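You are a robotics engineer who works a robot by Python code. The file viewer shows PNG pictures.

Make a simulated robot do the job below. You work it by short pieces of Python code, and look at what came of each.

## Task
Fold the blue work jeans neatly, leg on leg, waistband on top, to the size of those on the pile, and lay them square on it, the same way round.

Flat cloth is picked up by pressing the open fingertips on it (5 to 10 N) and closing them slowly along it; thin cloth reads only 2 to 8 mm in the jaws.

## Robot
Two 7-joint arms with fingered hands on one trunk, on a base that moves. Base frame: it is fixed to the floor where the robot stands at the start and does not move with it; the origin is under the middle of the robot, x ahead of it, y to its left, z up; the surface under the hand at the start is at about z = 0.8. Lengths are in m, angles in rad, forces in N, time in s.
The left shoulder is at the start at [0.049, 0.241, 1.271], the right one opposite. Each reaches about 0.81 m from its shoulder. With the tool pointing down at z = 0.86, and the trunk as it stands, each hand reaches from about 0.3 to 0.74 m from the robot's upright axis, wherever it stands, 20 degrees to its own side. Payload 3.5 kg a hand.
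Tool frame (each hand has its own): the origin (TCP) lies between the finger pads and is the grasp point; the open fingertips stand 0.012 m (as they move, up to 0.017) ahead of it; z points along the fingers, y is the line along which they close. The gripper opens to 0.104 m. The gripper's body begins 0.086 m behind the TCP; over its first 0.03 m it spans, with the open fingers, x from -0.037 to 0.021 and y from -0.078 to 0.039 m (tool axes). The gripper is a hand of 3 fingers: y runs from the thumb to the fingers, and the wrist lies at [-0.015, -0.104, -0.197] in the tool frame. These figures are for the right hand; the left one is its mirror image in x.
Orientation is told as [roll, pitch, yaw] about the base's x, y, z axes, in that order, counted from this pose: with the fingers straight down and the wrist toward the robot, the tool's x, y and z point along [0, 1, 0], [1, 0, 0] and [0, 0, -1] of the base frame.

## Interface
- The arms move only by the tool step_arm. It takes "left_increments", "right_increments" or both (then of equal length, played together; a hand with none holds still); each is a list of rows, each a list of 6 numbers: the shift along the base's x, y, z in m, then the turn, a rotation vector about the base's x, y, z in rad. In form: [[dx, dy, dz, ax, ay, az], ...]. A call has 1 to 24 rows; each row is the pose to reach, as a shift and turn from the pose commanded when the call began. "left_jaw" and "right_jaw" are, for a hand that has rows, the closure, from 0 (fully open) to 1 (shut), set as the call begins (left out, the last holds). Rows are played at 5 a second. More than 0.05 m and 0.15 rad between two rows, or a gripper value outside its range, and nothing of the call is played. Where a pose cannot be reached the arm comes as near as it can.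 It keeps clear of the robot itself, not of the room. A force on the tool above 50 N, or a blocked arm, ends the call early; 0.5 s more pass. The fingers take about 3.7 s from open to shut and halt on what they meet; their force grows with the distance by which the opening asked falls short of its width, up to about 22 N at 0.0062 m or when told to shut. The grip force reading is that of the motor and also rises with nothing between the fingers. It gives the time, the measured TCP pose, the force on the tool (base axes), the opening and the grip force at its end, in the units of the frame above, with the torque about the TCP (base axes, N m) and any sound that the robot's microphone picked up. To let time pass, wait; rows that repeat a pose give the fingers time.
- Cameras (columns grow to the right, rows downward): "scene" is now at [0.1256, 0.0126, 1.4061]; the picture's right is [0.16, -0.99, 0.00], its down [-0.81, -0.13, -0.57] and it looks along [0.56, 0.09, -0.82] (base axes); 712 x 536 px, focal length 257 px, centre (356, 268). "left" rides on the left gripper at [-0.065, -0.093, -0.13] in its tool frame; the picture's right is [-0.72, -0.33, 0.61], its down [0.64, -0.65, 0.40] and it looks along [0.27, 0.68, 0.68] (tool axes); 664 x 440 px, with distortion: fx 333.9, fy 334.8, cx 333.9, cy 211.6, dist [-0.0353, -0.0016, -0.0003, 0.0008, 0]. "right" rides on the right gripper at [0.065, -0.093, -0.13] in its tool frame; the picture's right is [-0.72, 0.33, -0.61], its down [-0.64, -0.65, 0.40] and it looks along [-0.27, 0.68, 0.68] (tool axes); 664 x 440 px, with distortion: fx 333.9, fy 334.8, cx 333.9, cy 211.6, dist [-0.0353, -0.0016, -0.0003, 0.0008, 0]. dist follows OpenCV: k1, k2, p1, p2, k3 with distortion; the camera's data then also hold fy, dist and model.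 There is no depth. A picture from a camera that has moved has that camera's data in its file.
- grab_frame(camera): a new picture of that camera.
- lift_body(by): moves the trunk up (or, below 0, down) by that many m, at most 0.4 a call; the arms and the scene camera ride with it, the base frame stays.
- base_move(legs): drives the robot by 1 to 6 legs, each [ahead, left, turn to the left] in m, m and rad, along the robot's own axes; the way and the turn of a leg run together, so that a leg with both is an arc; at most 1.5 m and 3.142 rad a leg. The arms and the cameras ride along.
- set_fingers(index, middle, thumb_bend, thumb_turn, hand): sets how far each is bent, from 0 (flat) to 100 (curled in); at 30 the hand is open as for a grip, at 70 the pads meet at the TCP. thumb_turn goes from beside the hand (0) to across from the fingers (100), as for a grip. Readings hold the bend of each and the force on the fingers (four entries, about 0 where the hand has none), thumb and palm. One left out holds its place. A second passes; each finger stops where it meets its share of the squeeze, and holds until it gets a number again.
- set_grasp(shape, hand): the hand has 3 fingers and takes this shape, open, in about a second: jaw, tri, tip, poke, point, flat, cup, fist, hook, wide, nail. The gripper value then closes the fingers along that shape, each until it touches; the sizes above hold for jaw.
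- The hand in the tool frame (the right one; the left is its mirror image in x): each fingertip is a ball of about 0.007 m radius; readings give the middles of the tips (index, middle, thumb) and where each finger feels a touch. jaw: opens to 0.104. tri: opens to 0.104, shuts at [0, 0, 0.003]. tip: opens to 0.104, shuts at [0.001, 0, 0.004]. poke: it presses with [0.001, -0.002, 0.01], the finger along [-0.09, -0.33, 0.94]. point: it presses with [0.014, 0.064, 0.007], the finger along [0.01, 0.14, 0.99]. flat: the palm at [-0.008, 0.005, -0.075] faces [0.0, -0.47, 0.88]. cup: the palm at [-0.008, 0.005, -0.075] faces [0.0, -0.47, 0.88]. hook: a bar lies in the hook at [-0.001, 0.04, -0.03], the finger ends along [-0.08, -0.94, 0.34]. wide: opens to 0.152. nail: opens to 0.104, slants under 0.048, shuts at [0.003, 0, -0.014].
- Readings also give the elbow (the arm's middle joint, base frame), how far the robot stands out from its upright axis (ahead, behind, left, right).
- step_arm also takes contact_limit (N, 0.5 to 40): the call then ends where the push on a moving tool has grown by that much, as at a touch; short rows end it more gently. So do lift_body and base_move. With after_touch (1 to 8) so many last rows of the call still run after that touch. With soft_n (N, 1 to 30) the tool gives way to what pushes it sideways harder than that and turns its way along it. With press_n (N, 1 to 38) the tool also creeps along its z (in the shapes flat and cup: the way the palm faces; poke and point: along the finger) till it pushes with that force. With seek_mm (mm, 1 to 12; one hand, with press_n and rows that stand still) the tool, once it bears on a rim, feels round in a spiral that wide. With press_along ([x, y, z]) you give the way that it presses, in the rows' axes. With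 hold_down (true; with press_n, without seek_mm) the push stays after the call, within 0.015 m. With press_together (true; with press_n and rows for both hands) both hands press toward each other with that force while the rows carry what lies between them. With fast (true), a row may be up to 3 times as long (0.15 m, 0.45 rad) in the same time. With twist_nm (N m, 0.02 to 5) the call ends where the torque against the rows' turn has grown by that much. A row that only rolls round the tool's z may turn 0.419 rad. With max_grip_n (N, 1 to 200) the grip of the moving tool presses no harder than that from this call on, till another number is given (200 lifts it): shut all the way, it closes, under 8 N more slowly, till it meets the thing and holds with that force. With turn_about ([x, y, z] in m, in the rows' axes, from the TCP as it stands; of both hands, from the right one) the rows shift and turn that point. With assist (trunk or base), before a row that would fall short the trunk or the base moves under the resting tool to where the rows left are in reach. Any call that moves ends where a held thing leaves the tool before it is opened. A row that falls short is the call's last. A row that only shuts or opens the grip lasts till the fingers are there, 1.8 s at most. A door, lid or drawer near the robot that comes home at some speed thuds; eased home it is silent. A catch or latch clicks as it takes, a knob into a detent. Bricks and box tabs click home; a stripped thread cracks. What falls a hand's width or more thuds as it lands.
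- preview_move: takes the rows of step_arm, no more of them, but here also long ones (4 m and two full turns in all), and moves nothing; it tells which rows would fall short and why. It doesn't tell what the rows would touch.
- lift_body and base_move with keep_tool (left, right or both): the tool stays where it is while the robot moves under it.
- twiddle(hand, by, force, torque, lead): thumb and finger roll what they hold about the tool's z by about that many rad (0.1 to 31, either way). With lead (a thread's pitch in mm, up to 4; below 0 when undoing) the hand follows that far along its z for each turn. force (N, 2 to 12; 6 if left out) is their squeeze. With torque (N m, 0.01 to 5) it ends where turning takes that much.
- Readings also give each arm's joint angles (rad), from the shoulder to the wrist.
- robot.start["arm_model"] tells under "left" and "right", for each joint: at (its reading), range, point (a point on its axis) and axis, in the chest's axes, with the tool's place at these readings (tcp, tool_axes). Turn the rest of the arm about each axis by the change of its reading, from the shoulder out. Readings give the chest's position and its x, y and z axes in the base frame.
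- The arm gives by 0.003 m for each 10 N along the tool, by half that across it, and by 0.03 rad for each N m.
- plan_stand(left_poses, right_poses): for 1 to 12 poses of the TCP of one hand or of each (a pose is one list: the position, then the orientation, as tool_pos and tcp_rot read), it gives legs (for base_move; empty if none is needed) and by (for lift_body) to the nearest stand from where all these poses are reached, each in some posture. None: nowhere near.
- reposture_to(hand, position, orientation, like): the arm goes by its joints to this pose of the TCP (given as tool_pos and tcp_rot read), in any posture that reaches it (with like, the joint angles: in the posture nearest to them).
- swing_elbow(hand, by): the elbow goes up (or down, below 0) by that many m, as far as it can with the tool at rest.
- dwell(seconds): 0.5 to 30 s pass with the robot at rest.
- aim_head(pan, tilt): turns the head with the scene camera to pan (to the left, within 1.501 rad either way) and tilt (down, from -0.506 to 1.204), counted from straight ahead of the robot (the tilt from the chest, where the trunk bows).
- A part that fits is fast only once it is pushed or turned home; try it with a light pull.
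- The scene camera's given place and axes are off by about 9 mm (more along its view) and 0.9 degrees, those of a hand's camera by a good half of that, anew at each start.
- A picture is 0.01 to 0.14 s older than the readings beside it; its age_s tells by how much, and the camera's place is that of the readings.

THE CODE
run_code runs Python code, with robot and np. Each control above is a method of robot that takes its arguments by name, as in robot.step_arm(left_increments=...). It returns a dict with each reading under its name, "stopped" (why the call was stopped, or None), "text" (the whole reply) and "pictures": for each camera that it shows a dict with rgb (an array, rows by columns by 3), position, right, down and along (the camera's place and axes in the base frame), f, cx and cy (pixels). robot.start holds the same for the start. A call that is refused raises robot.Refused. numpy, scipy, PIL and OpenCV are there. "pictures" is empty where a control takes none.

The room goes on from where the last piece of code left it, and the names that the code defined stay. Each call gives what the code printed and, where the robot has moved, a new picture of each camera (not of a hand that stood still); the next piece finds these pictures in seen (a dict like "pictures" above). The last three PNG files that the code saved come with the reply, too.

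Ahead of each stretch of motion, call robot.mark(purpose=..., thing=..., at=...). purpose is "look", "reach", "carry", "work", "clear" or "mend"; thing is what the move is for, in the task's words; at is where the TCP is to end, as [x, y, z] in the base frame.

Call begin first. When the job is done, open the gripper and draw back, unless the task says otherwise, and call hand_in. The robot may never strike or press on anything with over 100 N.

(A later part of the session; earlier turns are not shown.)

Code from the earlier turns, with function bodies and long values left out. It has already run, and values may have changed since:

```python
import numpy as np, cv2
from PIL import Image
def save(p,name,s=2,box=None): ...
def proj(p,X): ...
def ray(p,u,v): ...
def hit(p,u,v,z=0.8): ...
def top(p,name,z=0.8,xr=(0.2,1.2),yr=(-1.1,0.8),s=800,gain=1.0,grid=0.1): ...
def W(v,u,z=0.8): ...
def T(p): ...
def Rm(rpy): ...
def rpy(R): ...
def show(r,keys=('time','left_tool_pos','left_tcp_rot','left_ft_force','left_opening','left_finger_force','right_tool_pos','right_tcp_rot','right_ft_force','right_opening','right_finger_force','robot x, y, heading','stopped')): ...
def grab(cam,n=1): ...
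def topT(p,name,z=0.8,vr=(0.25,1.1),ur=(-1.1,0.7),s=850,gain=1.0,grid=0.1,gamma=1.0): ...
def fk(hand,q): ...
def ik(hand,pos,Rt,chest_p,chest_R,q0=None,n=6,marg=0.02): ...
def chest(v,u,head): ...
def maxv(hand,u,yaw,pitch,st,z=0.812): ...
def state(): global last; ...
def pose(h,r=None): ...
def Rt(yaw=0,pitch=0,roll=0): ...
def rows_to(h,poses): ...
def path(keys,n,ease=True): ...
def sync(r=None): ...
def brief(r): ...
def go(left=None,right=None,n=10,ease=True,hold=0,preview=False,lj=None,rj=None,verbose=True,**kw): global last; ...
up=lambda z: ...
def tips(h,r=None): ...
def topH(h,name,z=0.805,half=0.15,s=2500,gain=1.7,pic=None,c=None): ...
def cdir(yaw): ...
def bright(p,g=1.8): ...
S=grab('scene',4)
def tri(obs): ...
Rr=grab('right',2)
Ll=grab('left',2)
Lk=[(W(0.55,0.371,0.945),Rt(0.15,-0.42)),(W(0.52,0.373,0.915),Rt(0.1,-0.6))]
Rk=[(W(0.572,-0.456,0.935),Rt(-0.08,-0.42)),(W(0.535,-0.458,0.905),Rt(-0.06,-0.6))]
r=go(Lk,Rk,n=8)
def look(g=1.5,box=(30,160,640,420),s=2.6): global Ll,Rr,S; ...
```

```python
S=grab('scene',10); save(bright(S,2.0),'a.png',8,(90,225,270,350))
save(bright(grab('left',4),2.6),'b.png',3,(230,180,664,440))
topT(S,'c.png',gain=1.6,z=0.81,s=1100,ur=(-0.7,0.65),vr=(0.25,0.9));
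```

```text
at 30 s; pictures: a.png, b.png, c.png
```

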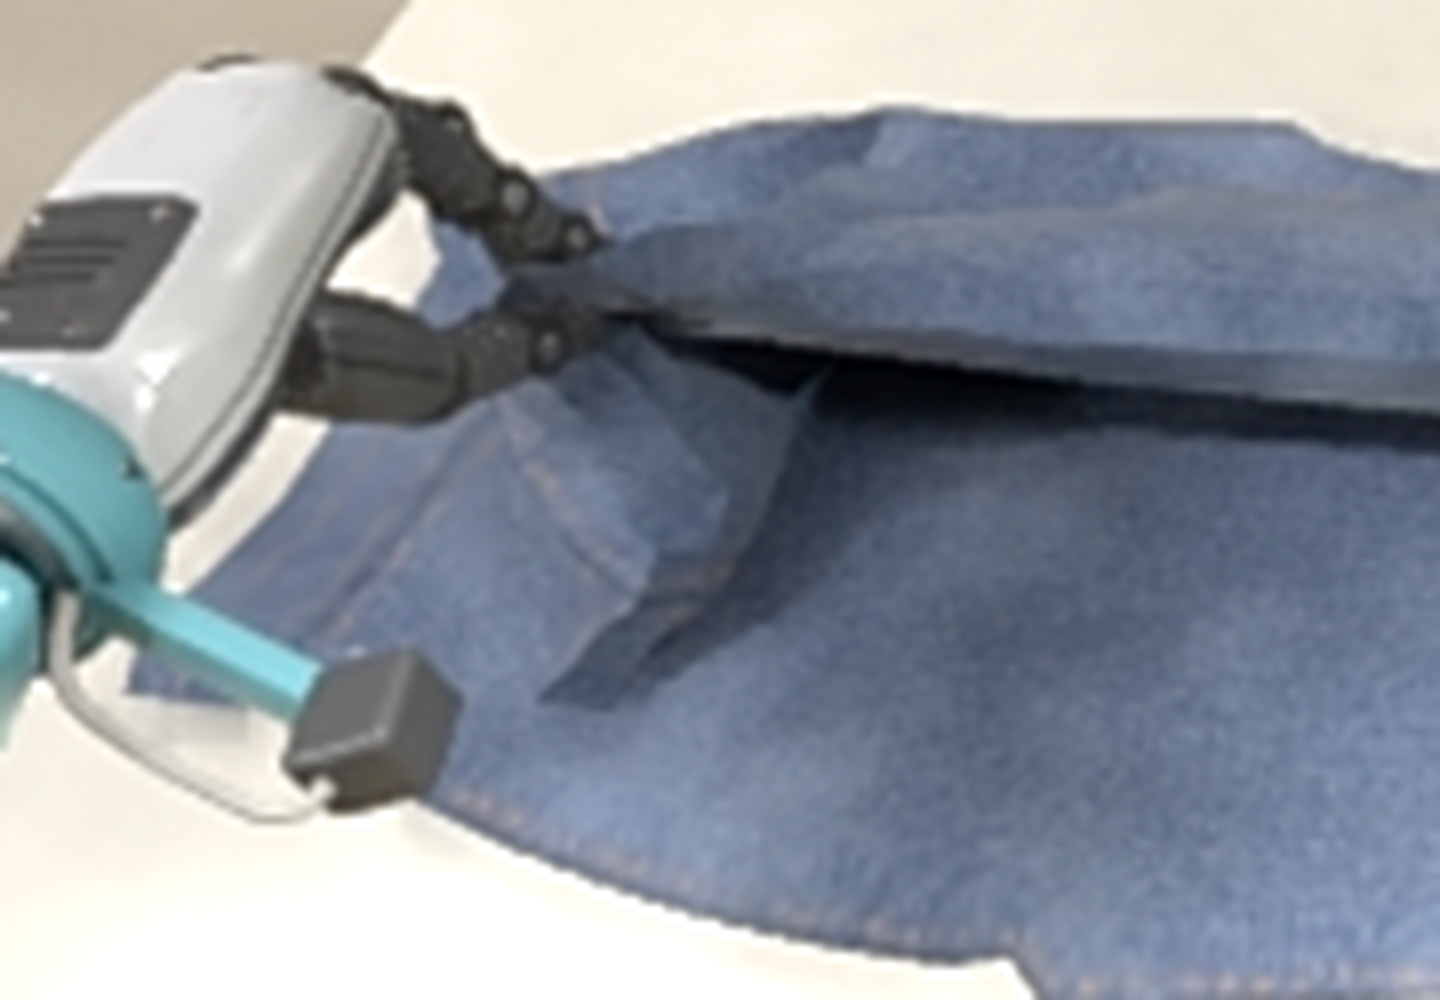

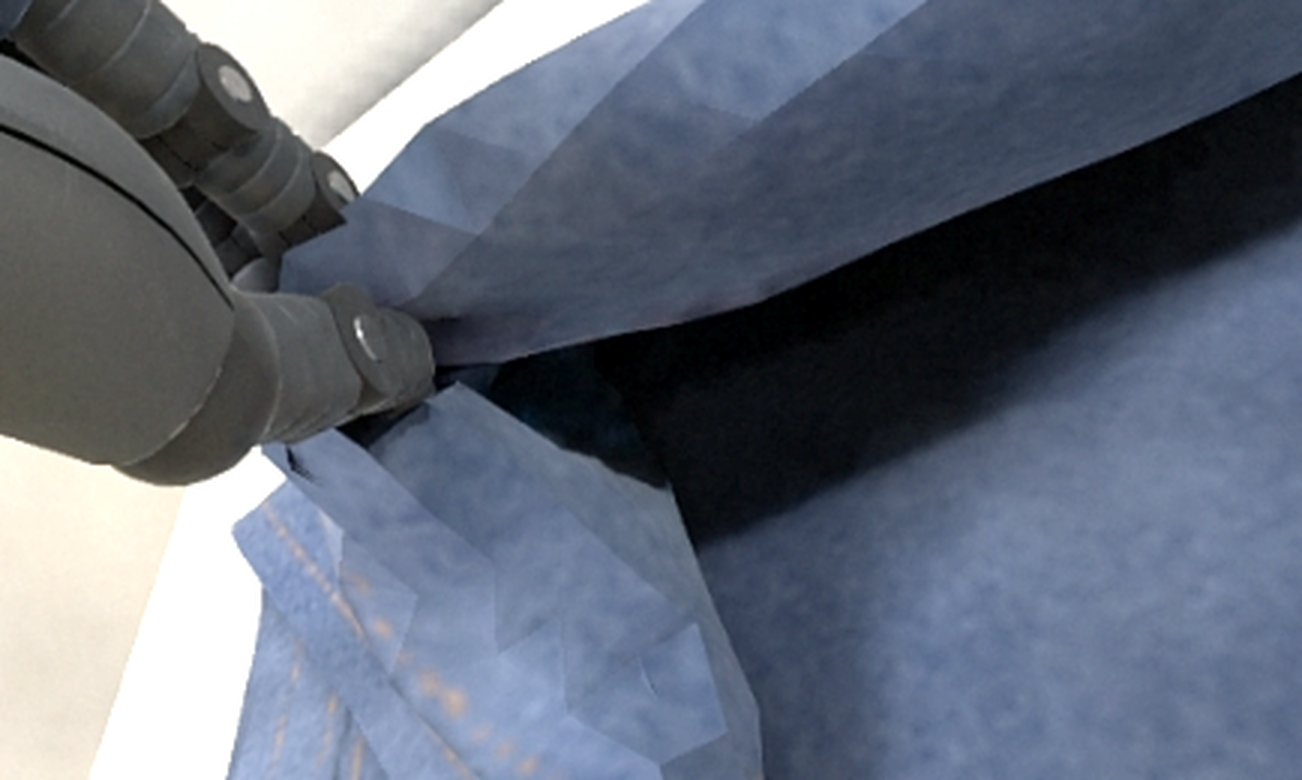

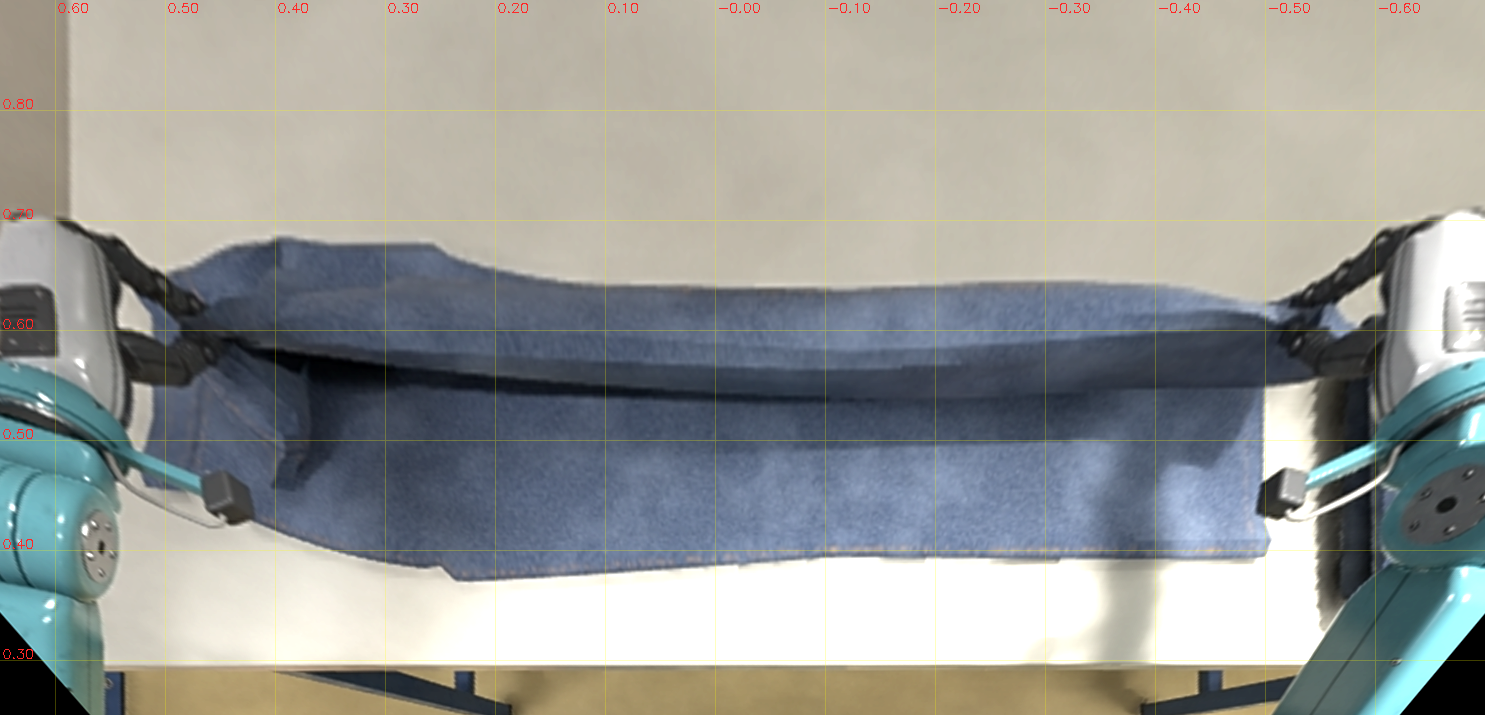

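```python
robot.mark(purpose='work',thing='far leg of the blue work jeans',at=list(W(0.457,-0.457,0.84)))
Lk=[(W(0.492,0.374,0.885),Rt(0.05,-0.6)),(W(0.466,0.374,0.848),Rt(0.0,-0.55))]
Rk=[(W(0.488,-0.456,0.875),Rt(-0.03,-0.6)),(W(0.452,-0.456,0.838),Rt(0.0,-0.55))]
r=go(Lk,Rk,n=8)
look()
topT(S,'c.png',gain=1.6,z=0.81,s=1100,ur=(-0.7,0.65),vr=(0.25,0.9));
```

```text
t 32.6 stopped None
  left vuz [0.4663 0.3736 0.8491] rot [-0.    -0.558  0.004] F [-0.6, -6.8, -0.5] open 0.0 grip 22.2 [0.0, 0.1, 0.1, 0.0, 0.0, 0.0] elb [-0.004  0.425  0.985]
  right vuz [ 0.4521 -0.4561  0.8379] rot [ 0.005 -0.548 -0.002] F [0.4, 7.4, 0.3] open 0.0 grip 21.9 [0.1, 0.1, 0.0, 0.0, 0.1, 0.0] elb [-0.01  -0.405  0.919]
at 33 s; pictures: scene, right, left, a.png, b.png, c.png
```

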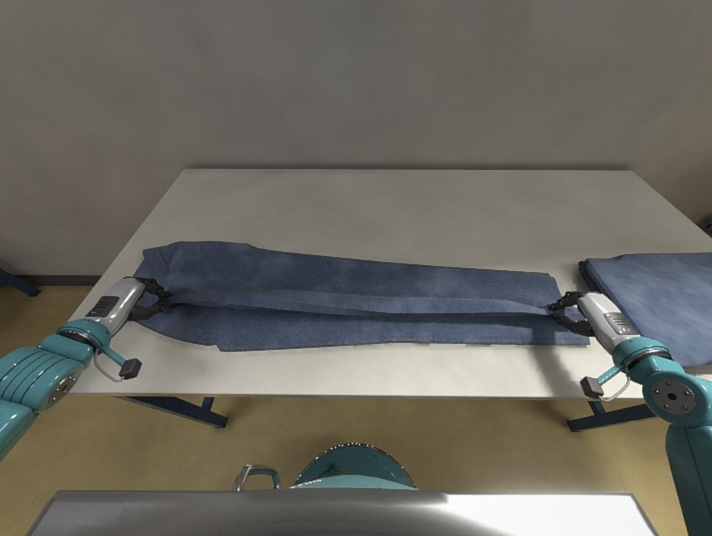

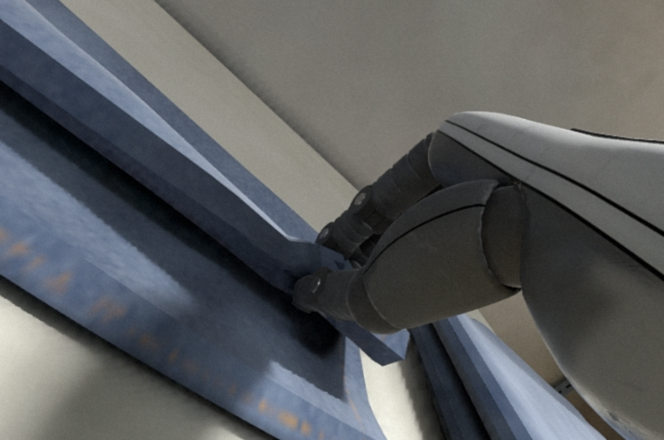

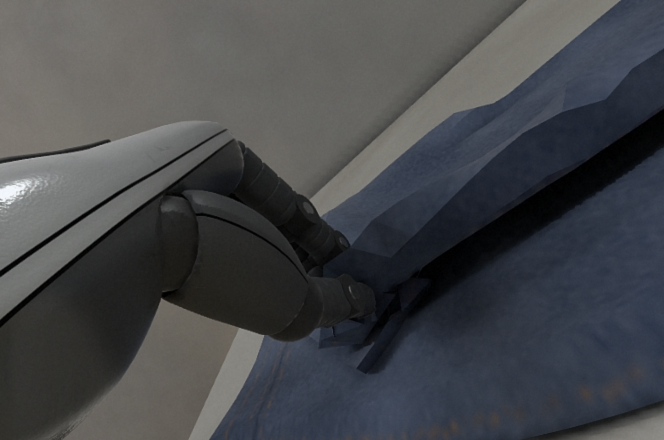

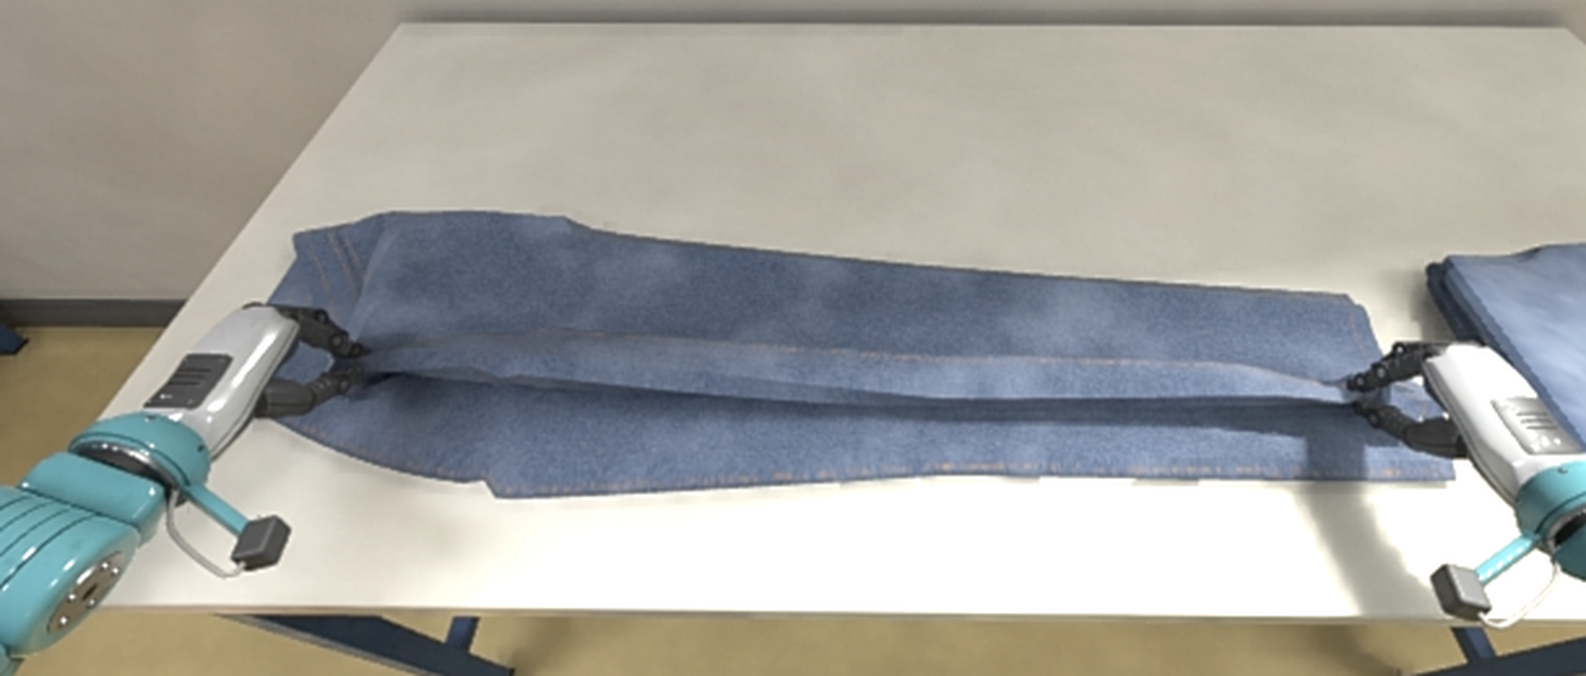

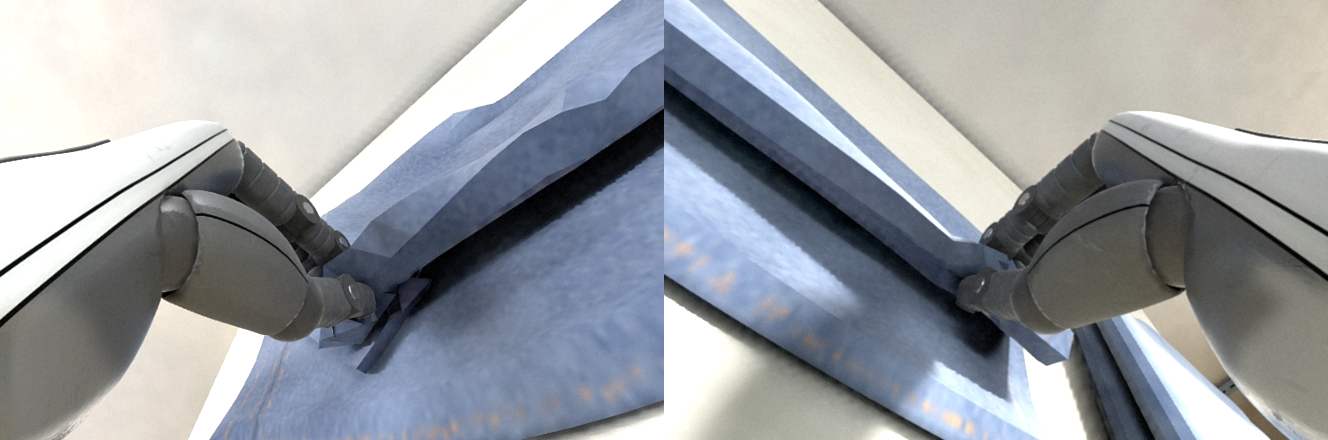

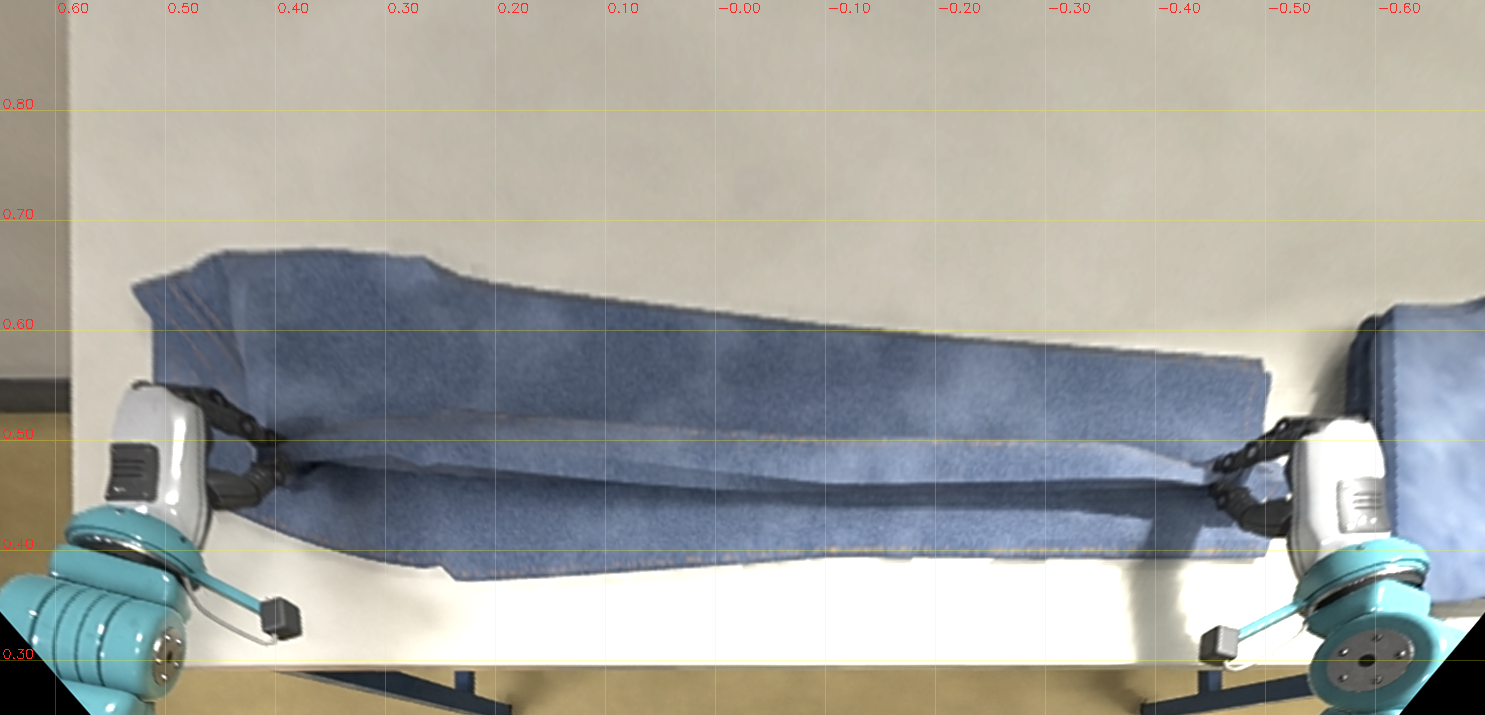

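```python
robot.mark(purpose='clear',thing='far leg of the blue work jeans',at=list(W(0.446,-0.456,0.84)))
r=go([(W(0.462,0.374,0.85),Rt(0,-0.4))],[(W(0.447,-0.456,0.838),Rt(0,-0.4))],n=6,hold=2,lj=0.6,rj=0.6)
look()
topT(S,'c.png',gain=1.6,z=0.81,s=1100,ur=(-0.7,0.65),vr=(0.25,0.9));
```

```text
t 36.1 stopped None
  left vuz [0.4617 0.3768 0.8487] rot [ 0.002 -0.398 -0.003] F [-1.6, -1.5, -0.4] open 0.0412 grip 0.1 [0.0, 0.0, 0.0, 0.1, 0.0, 0.0] elb [0.018 0.456 1.017]
  right vuz [ 0.4473 -0.4589  0.8377] rot [-0.004 -0.401 -0.005] F [0.9, 0.8, 0.2] open 0.0431 grip 0.1 [0.1, 0.0, 0.1, 0.0, 0.0, 0.1] elb [ 0.007 -0.416  0.918]
at 36 s; pictures: scene, right, left, a.png, b.png, c.png
```

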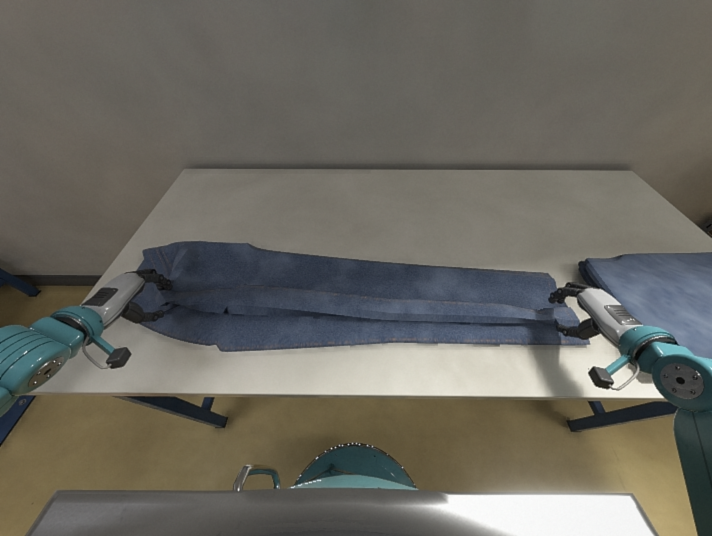

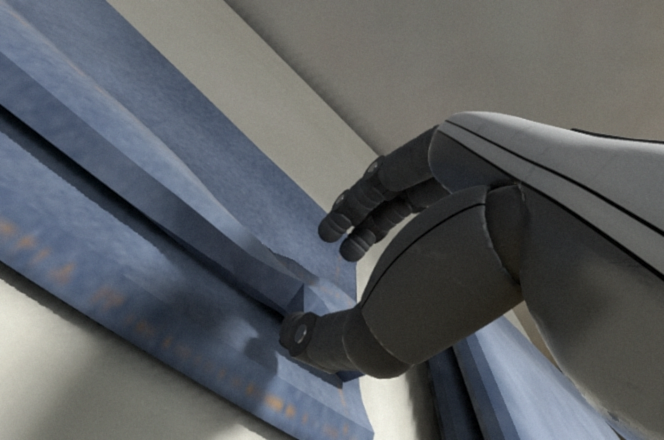

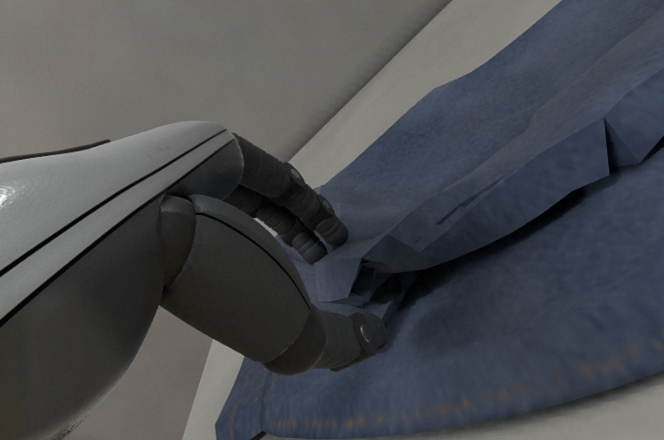

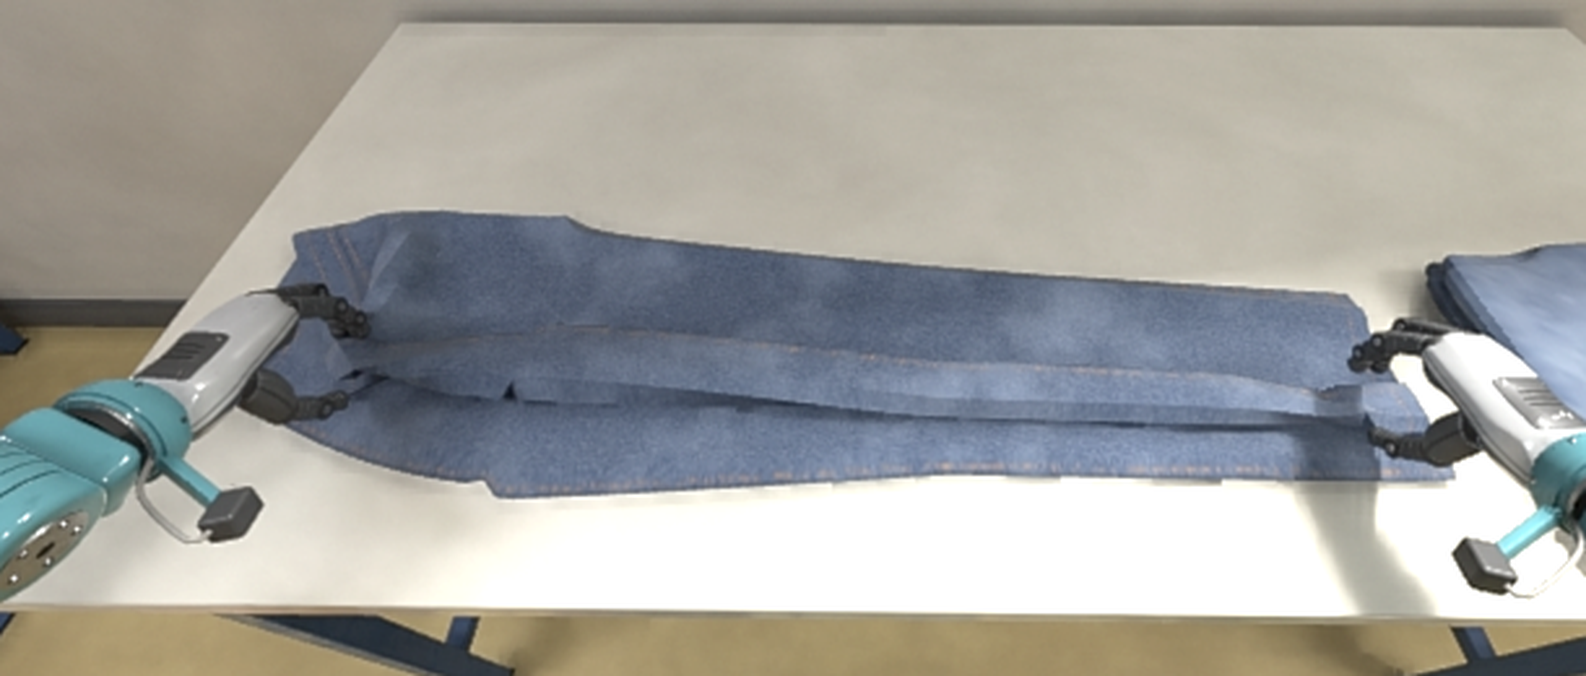

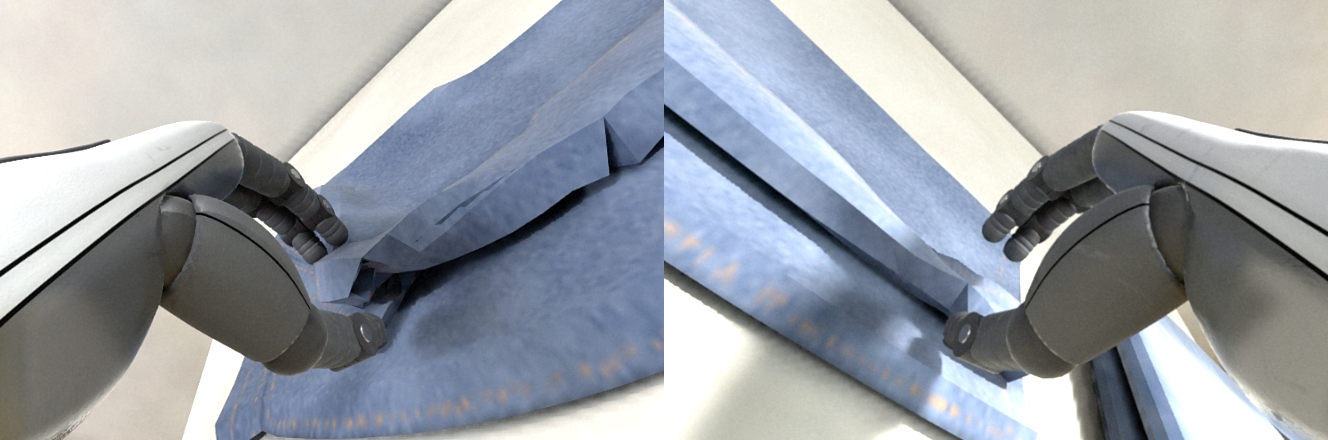

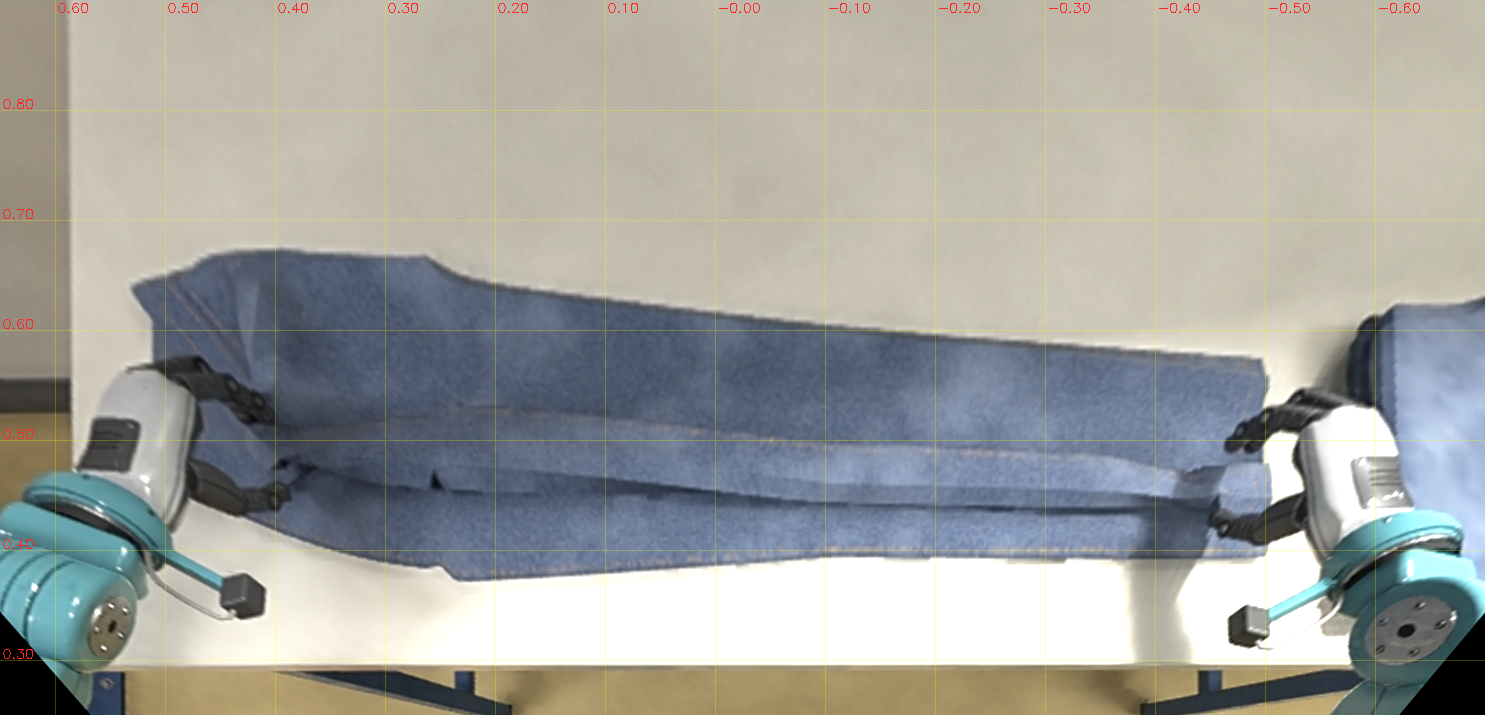

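```python
robot.mark(purpose='clear',thing='far leg of the blue work jeans',at=list(W(0.44,-0.456,0.96)))
r=go([(W(0.45,0.377,0.868),Rt(0,-0.33))],[(W(0.436,-0.458,0.858),Rt(0,-0.33))],n=3)
r=robot.lift_body(by=0.1); last=r; brief(r); print(r['chest position'],r['robot x, y, heading'])
look()
topT(S,'c.png',gain=1.6,z=0.81,s=1100,ur=(-0.7,0.65),vr=(0.25,0.9));
```

```text
t 37.1 stopped None
  left vuz [0.4505 0.3768 0.8686] rot [ 0.002 -0.33  -0.003] F [-1.2, -1.2, -0.8] open 0.041 grip 0.1 [0.1, 0.0, 0.1, 0.0, 0.0, 0.1] elb [0.02  0.469 1.041]
  right vuz [ 0.4362 -0.4579  0.8575] rot [-0.005 -0.333  0.005] F [0.8, 0.8, -0.2] open 0.0431 grip 0.1 [0.1, 0.0, 0.1, 0.1, 0.0, 0.0] elb [ 0.01  -0.43   0.926]
t 38.9 stopped None
  left vuz [0.4506 0.3768 0.9674] rot [ 0.002 -0.328 -0.003] F [-1.3, -0.4, -0.4] open 0.041 grip 0.0 [0.1, 0.0, 0.0, 0.0, 0.0, 0.0] elb [0.014 0.449 1.098]
  right vuz [ 0.4364 -0.4578  0.9573] rot [-0.005 -0.333  0.004] F [0.6, 0.2, 0.2] open 0.0431 grip 0.1 [0.0, 0.1, 0.1, 0.0, 0.0, 0.1] elb [ 1.000e-03 -4.670e-01  1.047e+00]
[0.0575, -0.0262, 1.2714] [0.0276, -0.0335, 0.174]
at 39 s; pictures: scene, right, left, a.png, b.png, c.png
```

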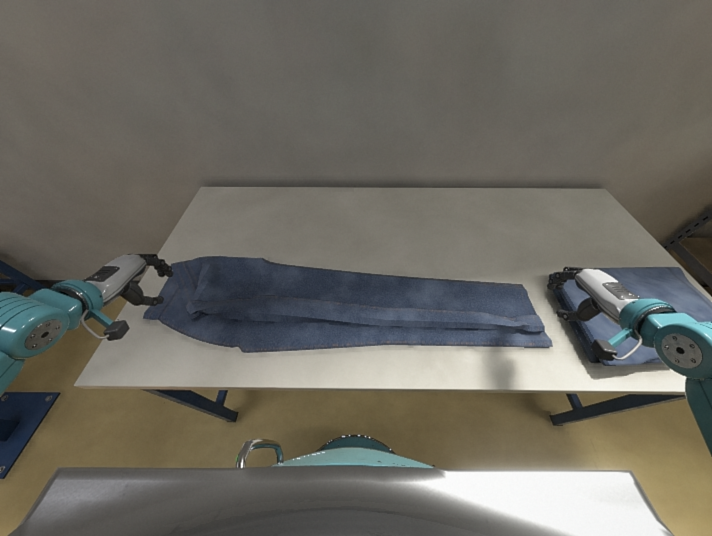

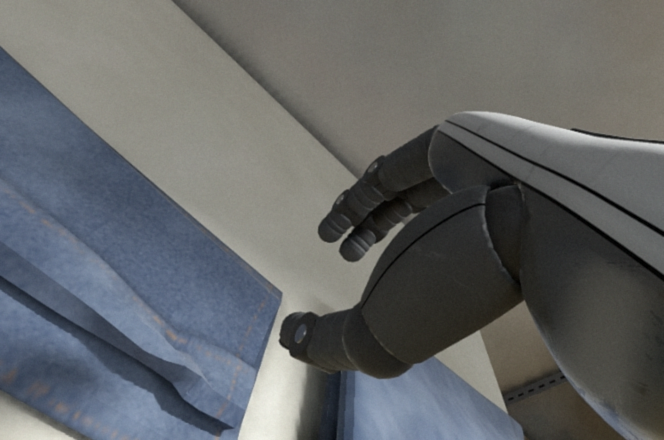

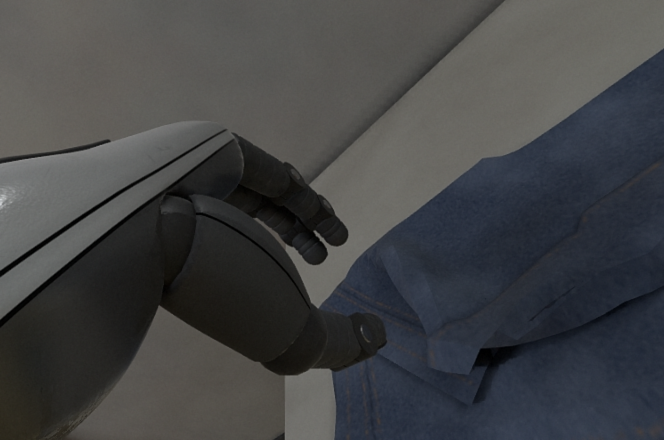

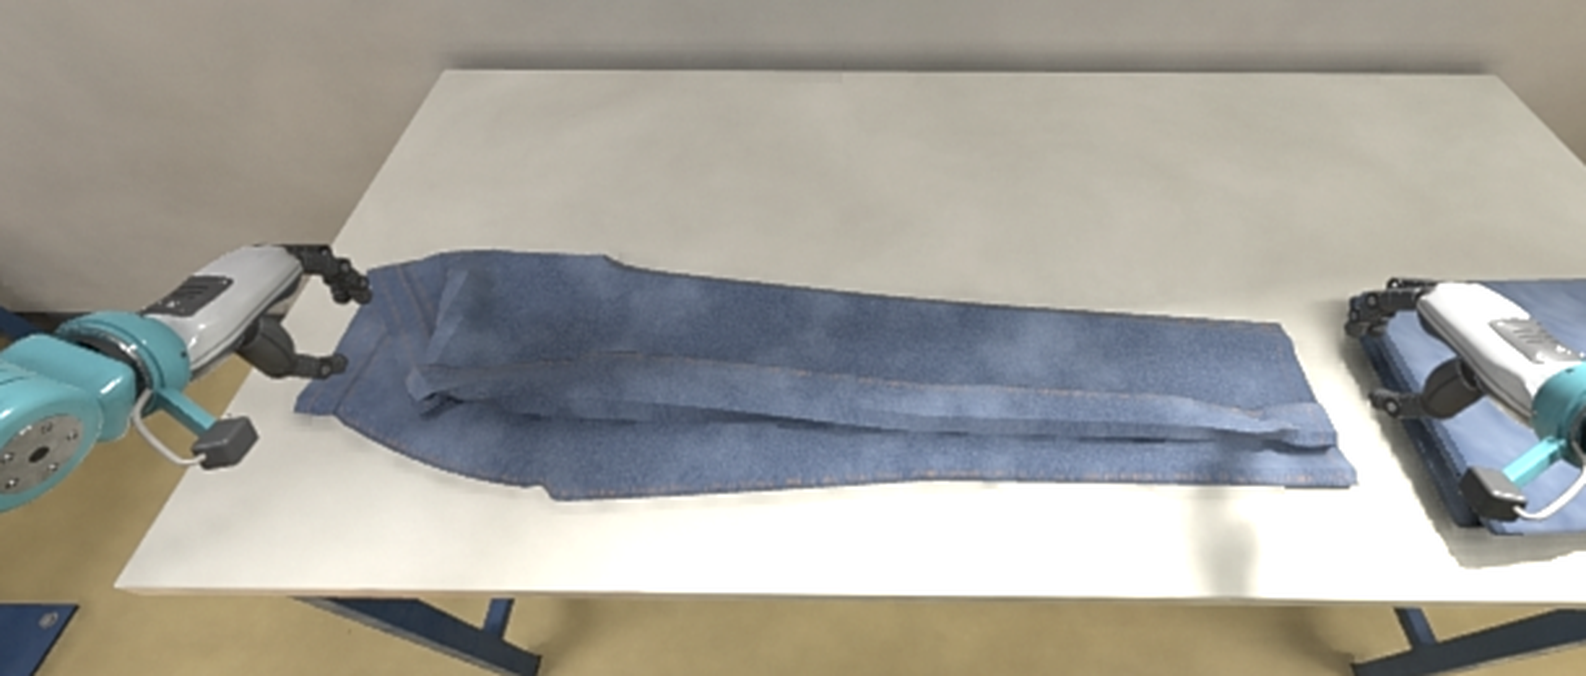

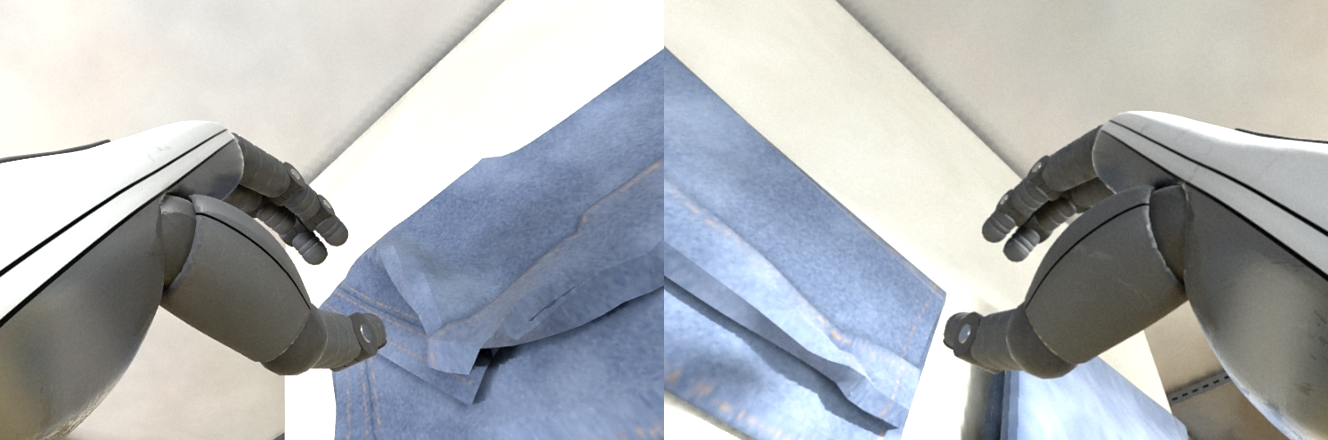

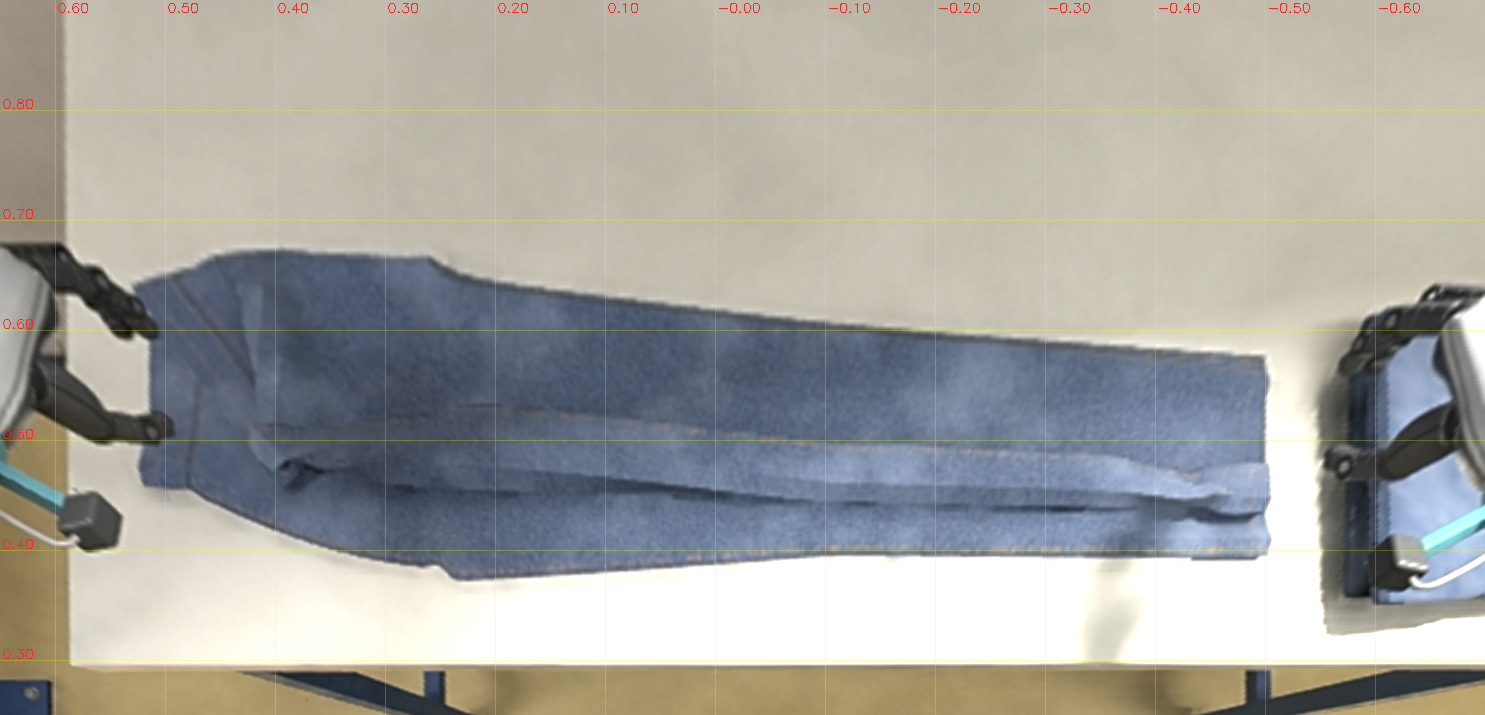

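```python
Ll=grab('left',8); save(bright(Ll,2.6),'a.png',4,(300,200,620,440))
topT(Ll,'b.png',z=0.812,vr=(0.38,0.70),ur=(0.15,0.58),s=3000,gain=2.4,grid=0.05)
S=grab('scene',12)
topT(S,'c.png',z=0.812,vr=(0.38,0.70),ur=(0.15,0.58),s=3000,gain=2.0,grid=0.05);
```

```text
at 39 s; pictures: a.png, b.png, c.png
```

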